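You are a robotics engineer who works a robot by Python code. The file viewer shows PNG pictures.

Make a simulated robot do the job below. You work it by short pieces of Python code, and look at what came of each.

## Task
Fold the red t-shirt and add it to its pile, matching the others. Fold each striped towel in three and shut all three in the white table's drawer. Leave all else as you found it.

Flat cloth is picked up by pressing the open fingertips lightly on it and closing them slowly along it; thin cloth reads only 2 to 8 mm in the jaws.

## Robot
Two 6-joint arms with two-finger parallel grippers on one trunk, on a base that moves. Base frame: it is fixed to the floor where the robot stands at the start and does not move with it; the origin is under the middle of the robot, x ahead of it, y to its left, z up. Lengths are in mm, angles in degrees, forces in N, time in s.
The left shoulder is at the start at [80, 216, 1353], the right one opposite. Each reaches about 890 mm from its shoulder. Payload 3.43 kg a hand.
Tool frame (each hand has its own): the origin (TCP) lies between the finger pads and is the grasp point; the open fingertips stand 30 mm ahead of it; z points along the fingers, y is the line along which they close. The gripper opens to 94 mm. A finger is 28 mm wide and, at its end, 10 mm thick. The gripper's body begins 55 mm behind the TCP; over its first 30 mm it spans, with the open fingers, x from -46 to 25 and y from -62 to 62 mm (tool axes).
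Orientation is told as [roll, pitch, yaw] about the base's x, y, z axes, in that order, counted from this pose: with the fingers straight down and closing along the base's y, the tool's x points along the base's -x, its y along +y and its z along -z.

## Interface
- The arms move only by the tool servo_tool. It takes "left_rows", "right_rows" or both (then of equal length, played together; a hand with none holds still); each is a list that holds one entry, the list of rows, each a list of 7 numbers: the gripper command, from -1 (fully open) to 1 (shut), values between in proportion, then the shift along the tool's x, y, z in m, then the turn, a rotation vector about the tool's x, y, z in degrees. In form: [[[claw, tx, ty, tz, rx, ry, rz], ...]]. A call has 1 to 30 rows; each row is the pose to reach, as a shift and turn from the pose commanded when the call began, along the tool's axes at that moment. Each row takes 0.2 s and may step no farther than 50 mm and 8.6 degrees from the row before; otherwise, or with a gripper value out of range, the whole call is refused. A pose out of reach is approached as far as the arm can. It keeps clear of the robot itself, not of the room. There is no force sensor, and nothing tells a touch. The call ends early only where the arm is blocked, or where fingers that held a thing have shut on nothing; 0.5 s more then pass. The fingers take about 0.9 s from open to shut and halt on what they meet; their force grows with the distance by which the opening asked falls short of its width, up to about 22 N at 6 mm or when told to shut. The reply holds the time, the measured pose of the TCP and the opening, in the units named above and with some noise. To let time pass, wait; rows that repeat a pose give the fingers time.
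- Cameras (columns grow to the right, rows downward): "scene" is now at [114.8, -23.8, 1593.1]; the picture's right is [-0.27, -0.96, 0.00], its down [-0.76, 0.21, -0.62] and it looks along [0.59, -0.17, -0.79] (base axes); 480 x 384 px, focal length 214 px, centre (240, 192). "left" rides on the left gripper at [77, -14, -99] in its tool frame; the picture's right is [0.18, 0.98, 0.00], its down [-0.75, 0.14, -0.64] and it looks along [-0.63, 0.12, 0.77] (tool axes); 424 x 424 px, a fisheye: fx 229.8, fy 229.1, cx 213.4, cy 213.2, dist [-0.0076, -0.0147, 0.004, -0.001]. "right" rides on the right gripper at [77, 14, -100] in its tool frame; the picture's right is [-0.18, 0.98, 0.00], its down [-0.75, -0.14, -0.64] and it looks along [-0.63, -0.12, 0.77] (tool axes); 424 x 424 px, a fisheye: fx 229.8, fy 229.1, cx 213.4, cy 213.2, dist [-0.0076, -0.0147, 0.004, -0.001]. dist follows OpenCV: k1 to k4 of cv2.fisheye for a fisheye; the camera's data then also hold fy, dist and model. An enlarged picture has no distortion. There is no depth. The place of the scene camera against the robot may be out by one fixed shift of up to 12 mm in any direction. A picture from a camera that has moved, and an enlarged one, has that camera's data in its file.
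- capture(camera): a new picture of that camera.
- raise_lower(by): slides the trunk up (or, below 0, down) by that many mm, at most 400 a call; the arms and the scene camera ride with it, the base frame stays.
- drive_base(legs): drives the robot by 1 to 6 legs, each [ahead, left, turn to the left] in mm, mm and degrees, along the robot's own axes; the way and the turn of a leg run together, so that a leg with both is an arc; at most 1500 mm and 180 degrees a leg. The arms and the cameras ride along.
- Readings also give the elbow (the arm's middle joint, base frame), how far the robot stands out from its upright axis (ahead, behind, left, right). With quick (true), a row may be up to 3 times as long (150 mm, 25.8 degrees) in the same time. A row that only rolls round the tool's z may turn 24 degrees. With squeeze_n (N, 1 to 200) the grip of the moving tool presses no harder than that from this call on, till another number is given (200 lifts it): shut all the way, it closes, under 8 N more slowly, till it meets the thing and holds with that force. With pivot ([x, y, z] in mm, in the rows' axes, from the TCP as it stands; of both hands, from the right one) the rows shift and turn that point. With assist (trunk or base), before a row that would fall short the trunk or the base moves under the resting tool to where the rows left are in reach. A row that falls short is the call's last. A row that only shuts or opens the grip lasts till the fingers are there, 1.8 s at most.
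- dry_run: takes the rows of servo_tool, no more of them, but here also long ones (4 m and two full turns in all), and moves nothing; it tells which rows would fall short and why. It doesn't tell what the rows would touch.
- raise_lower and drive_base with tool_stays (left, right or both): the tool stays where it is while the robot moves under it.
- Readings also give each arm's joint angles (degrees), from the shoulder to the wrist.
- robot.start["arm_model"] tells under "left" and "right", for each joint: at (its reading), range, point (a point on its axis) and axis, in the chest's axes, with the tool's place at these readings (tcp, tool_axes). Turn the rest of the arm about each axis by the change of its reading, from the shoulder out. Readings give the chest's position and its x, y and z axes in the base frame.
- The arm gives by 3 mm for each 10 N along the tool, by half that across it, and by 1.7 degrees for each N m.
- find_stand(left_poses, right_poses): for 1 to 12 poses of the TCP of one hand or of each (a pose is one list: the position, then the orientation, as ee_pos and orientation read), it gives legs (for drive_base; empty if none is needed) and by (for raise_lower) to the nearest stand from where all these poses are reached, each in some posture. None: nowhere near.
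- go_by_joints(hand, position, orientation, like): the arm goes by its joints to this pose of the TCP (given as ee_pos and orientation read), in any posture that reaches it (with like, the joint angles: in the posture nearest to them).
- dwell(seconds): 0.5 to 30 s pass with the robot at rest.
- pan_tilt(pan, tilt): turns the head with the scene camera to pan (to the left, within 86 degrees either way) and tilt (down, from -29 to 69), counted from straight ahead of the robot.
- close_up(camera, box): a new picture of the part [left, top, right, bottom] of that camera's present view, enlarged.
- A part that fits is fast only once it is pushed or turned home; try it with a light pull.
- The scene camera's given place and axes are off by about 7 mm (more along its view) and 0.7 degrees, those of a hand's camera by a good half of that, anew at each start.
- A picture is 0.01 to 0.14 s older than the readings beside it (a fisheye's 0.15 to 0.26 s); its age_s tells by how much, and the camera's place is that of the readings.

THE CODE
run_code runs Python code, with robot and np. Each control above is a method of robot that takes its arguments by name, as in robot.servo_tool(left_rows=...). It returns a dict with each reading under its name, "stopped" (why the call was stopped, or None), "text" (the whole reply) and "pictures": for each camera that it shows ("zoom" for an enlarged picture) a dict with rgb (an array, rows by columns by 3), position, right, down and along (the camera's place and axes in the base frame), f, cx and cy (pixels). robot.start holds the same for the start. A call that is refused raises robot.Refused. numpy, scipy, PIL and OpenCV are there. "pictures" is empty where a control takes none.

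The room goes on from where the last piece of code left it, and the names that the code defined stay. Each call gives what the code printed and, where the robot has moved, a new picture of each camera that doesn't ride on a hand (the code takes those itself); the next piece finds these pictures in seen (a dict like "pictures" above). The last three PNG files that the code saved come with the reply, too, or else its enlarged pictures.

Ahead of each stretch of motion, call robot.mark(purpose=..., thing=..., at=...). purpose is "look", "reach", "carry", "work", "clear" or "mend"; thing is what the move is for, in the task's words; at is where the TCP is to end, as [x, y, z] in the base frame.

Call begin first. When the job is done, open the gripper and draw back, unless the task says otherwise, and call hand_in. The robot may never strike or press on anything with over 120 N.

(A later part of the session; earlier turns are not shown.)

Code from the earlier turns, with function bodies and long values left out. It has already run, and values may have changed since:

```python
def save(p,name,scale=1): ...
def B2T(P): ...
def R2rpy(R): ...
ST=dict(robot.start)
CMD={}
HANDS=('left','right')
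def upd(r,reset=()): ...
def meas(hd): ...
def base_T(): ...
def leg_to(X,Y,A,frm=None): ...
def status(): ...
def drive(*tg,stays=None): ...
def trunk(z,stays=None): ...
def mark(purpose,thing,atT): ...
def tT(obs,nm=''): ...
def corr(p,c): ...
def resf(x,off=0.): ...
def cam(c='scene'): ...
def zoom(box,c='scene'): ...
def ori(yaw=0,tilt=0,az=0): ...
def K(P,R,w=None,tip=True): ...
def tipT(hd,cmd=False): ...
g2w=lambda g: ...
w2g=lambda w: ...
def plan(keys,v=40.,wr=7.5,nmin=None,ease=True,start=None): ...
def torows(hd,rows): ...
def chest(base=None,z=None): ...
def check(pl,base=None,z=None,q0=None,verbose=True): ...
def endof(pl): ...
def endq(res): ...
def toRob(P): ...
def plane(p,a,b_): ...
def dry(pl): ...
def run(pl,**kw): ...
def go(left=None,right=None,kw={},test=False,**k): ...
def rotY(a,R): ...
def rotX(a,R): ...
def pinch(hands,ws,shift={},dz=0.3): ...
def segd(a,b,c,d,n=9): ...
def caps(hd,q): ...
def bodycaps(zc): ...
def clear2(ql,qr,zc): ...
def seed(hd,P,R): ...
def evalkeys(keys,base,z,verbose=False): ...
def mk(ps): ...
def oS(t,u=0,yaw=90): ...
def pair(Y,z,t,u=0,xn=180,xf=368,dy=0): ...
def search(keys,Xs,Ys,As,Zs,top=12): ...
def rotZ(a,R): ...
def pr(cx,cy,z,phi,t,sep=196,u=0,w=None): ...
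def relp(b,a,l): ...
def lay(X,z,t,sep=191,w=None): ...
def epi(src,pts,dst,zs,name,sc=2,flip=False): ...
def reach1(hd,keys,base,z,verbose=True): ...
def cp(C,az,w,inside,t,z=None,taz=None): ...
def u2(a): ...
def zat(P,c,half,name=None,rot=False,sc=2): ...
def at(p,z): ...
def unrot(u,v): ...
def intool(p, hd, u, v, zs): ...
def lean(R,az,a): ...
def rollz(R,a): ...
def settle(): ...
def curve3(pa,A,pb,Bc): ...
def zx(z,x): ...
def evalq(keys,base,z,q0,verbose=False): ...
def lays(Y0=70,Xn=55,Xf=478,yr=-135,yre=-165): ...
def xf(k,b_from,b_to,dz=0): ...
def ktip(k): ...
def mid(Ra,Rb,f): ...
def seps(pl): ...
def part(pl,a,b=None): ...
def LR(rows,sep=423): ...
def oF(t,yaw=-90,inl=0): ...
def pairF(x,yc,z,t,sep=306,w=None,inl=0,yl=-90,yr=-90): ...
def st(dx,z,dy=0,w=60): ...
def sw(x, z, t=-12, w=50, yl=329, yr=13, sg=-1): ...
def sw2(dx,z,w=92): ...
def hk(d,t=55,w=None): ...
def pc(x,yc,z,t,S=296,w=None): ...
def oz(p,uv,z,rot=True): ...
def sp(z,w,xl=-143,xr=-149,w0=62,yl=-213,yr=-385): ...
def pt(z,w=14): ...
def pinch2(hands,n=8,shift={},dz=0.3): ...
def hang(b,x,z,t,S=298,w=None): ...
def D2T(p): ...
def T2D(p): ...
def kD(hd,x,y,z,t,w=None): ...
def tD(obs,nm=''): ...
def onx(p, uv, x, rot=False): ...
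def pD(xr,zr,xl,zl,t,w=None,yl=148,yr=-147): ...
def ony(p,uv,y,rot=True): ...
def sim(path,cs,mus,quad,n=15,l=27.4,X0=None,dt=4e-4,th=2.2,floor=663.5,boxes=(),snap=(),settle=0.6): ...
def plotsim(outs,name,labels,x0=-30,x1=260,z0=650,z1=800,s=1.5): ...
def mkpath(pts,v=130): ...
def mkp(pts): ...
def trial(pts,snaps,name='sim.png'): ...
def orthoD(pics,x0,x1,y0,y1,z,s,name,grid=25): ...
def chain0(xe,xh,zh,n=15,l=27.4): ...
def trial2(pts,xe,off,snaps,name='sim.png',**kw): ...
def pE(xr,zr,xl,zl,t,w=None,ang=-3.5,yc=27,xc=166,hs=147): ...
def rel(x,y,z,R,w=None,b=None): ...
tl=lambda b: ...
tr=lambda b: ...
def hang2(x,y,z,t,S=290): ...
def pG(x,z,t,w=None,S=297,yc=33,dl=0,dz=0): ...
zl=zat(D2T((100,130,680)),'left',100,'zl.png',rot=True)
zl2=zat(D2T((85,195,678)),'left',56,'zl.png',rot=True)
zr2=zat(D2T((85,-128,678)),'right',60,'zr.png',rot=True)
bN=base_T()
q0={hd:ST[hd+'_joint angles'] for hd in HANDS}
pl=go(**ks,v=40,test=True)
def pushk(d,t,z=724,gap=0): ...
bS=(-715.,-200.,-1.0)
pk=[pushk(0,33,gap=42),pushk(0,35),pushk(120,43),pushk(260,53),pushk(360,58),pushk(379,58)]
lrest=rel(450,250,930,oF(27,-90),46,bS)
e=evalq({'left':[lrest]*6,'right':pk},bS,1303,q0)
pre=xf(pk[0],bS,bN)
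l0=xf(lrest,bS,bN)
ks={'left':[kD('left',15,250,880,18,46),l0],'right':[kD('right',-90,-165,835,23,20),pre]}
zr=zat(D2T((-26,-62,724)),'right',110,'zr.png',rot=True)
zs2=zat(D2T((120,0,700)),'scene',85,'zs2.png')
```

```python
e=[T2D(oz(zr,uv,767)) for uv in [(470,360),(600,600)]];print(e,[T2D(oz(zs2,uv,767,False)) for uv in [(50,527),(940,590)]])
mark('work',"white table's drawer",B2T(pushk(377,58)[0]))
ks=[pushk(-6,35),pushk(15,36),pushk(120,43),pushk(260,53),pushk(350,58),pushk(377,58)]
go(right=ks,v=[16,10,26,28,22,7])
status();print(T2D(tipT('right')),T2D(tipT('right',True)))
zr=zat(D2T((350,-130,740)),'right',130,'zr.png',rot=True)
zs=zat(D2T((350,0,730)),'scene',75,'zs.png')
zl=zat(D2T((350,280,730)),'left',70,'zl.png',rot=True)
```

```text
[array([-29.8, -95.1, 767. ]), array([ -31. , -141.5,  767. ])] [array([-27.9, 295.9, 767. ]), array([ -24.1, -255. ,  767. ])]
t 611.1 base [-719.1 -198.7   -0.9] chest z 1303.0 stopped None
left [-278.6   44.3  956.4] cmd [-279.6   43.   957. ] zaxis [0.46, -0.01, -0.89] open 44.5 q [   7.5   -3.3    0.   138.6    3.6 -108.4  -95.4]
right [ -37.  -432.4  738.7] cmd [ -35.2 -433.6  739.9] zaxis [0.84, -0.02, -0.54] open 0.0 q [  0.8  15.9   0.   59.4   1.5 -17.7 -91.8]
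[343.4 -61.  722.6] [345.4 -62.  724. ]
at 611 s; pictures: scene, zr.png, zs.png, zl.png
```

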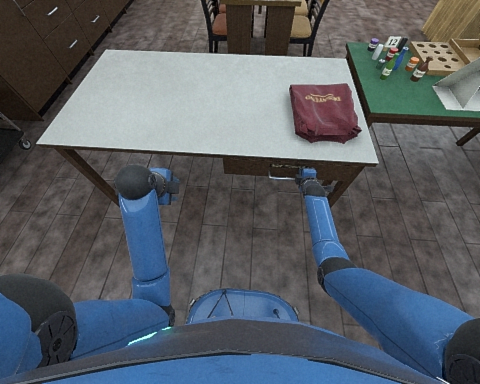

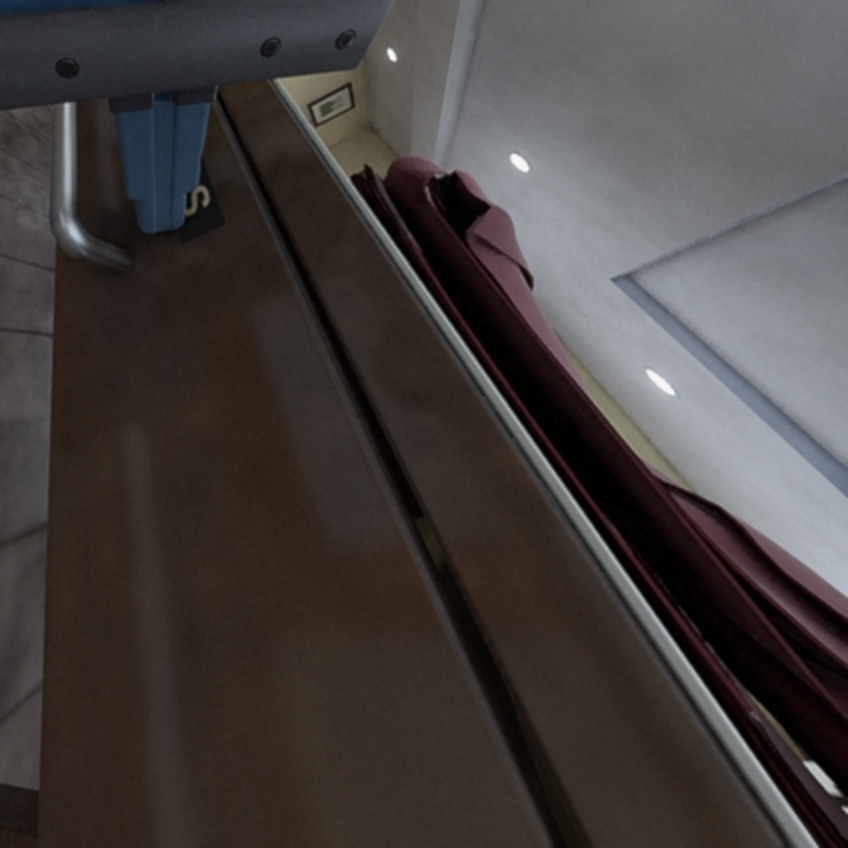

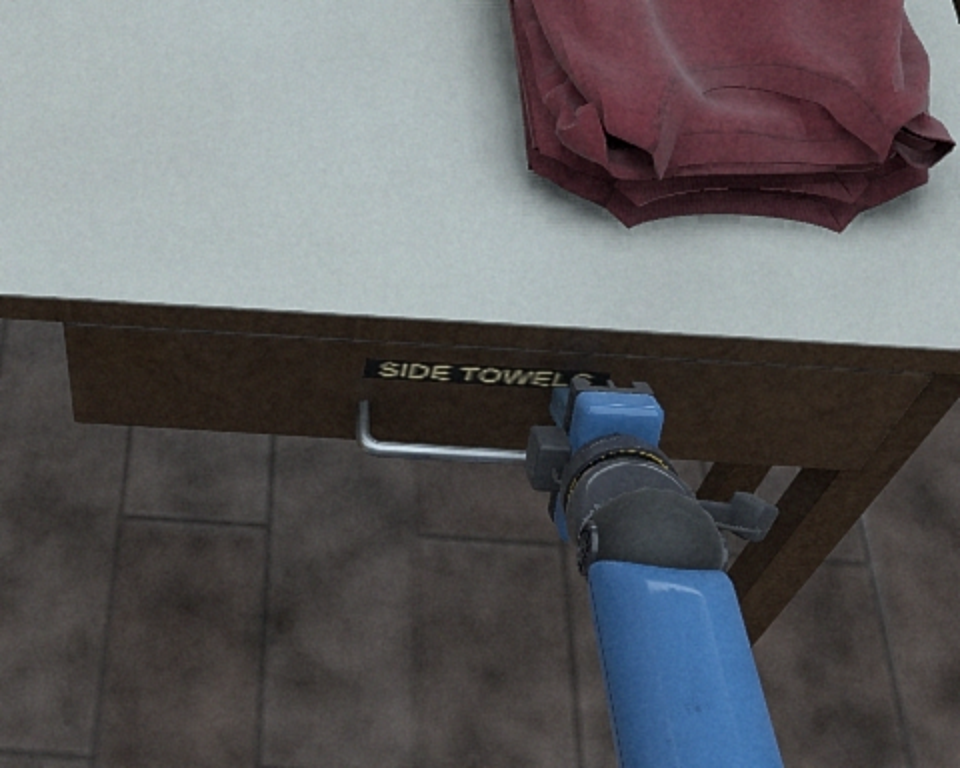

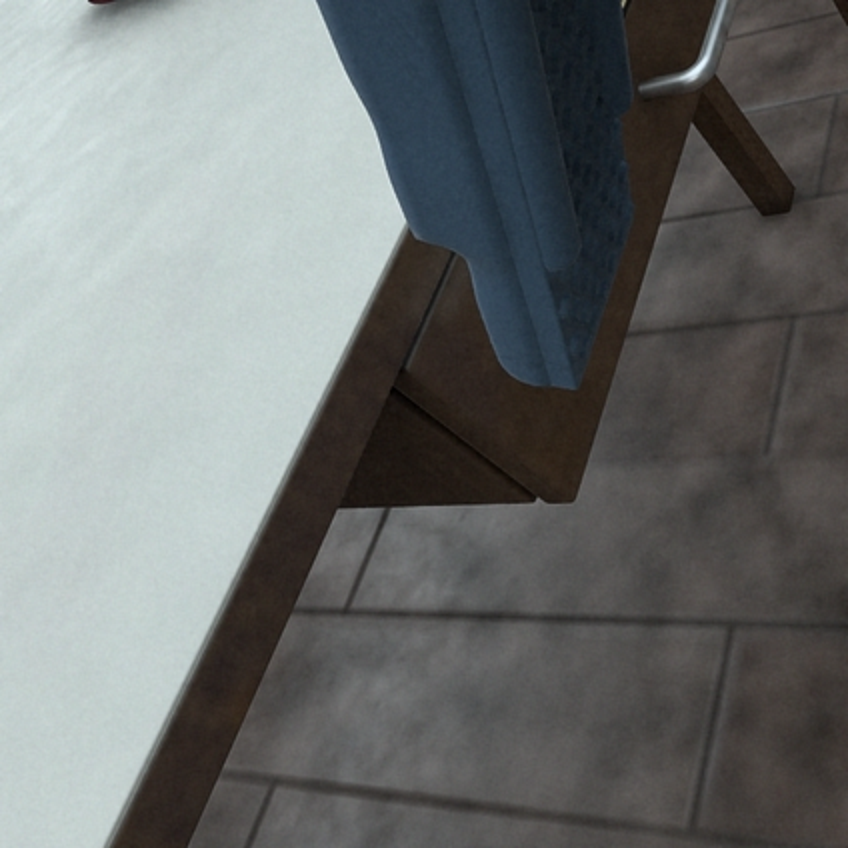

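```python
k1=kD('right',285,-62,760,55,0);k2=kD('right',110,-70,890,32,94)
l1=(CMD['left'][0],CMD['left'][1],None);l2=(CMD['left'][0],CMD['left'][1],94)
mark('clear',"white table's drawer",B2T(k2[0]))
go(left=[l1,l2],right=[k1,k2],v=[22,36])
status()
p=cam('scene');save(p,'s.png',2)
zs=zat((250,-515,860),'scene',55,'zs.png')
zl=zat(D2T((350,280,730)),'left',30,'zl.png',rot=True)
```

```text
t 613.8 base [-718.9 -198.7   -0.9] chest z 1302.9 stopped None
left [-277.6   44.6  955.6] cmd [-279.6   43.   957. ] zaxis [0.45, -0.01, -0.89] open 93.9 q [   7.5   -3.3    0.   138.5    3.7 -108.4  -95.4]
right [-259.8 -436.5  915.1] cmd [-261.1 -437.6  915.4] zaxis [0.53, -0.01, -0.85] open 93.9 q [  2.9  -7.3   0.  131.9   1.2 -92.5 -92.2]
at 614 s; pictures: scene, s.png, zs.png, zl.png
```

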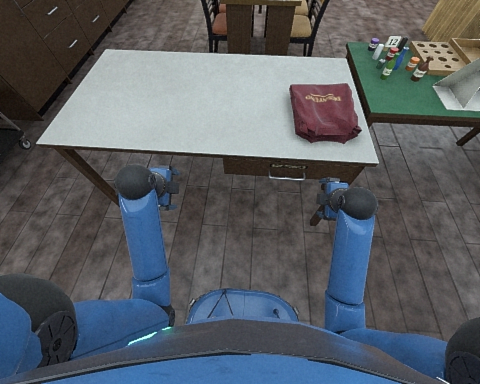

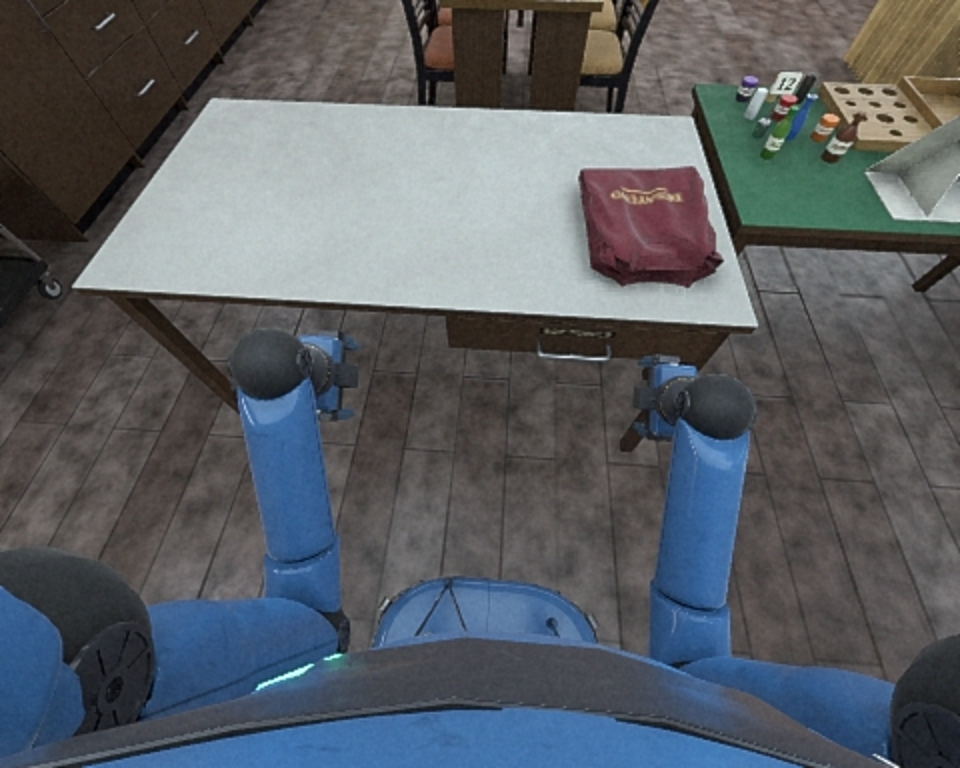

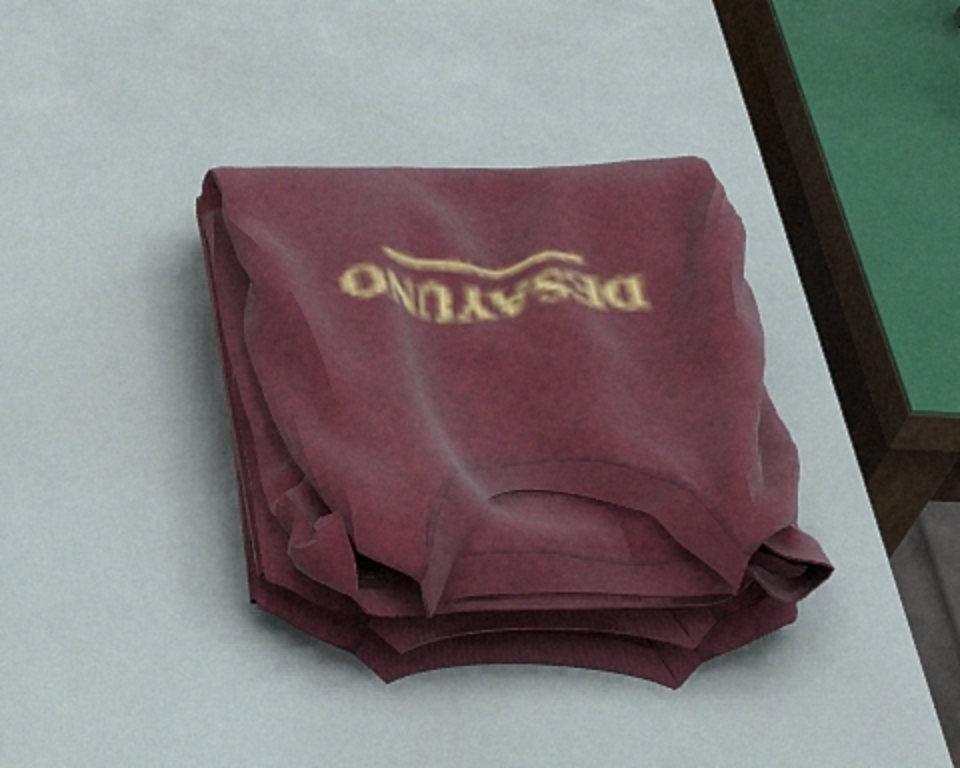

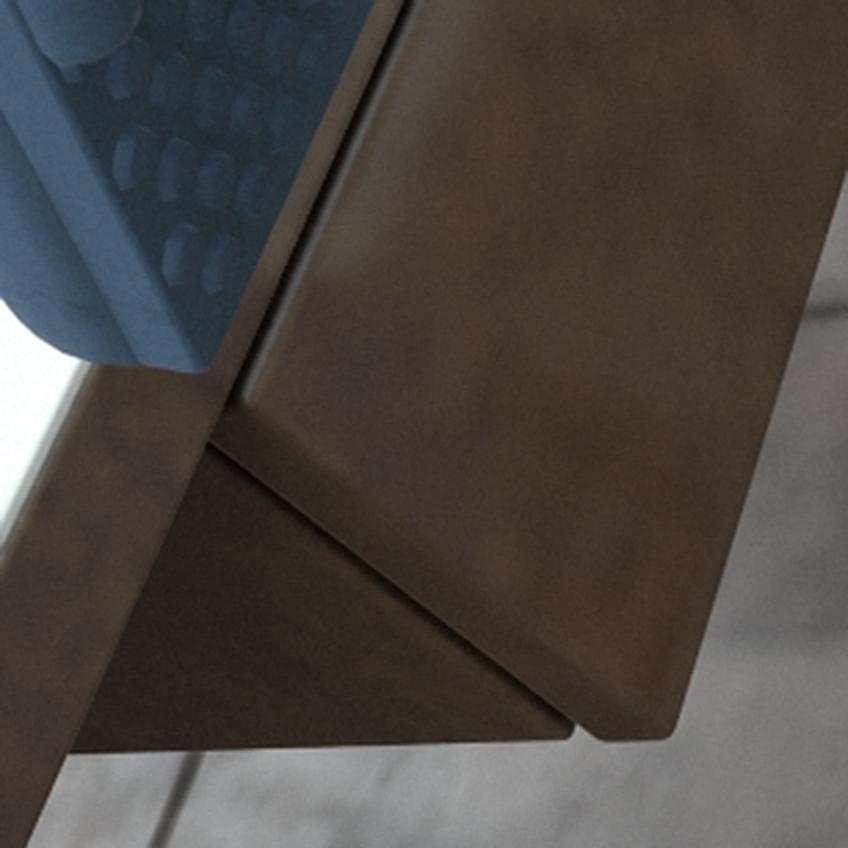

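Request:
hand_in()

```text
Handed in.
```

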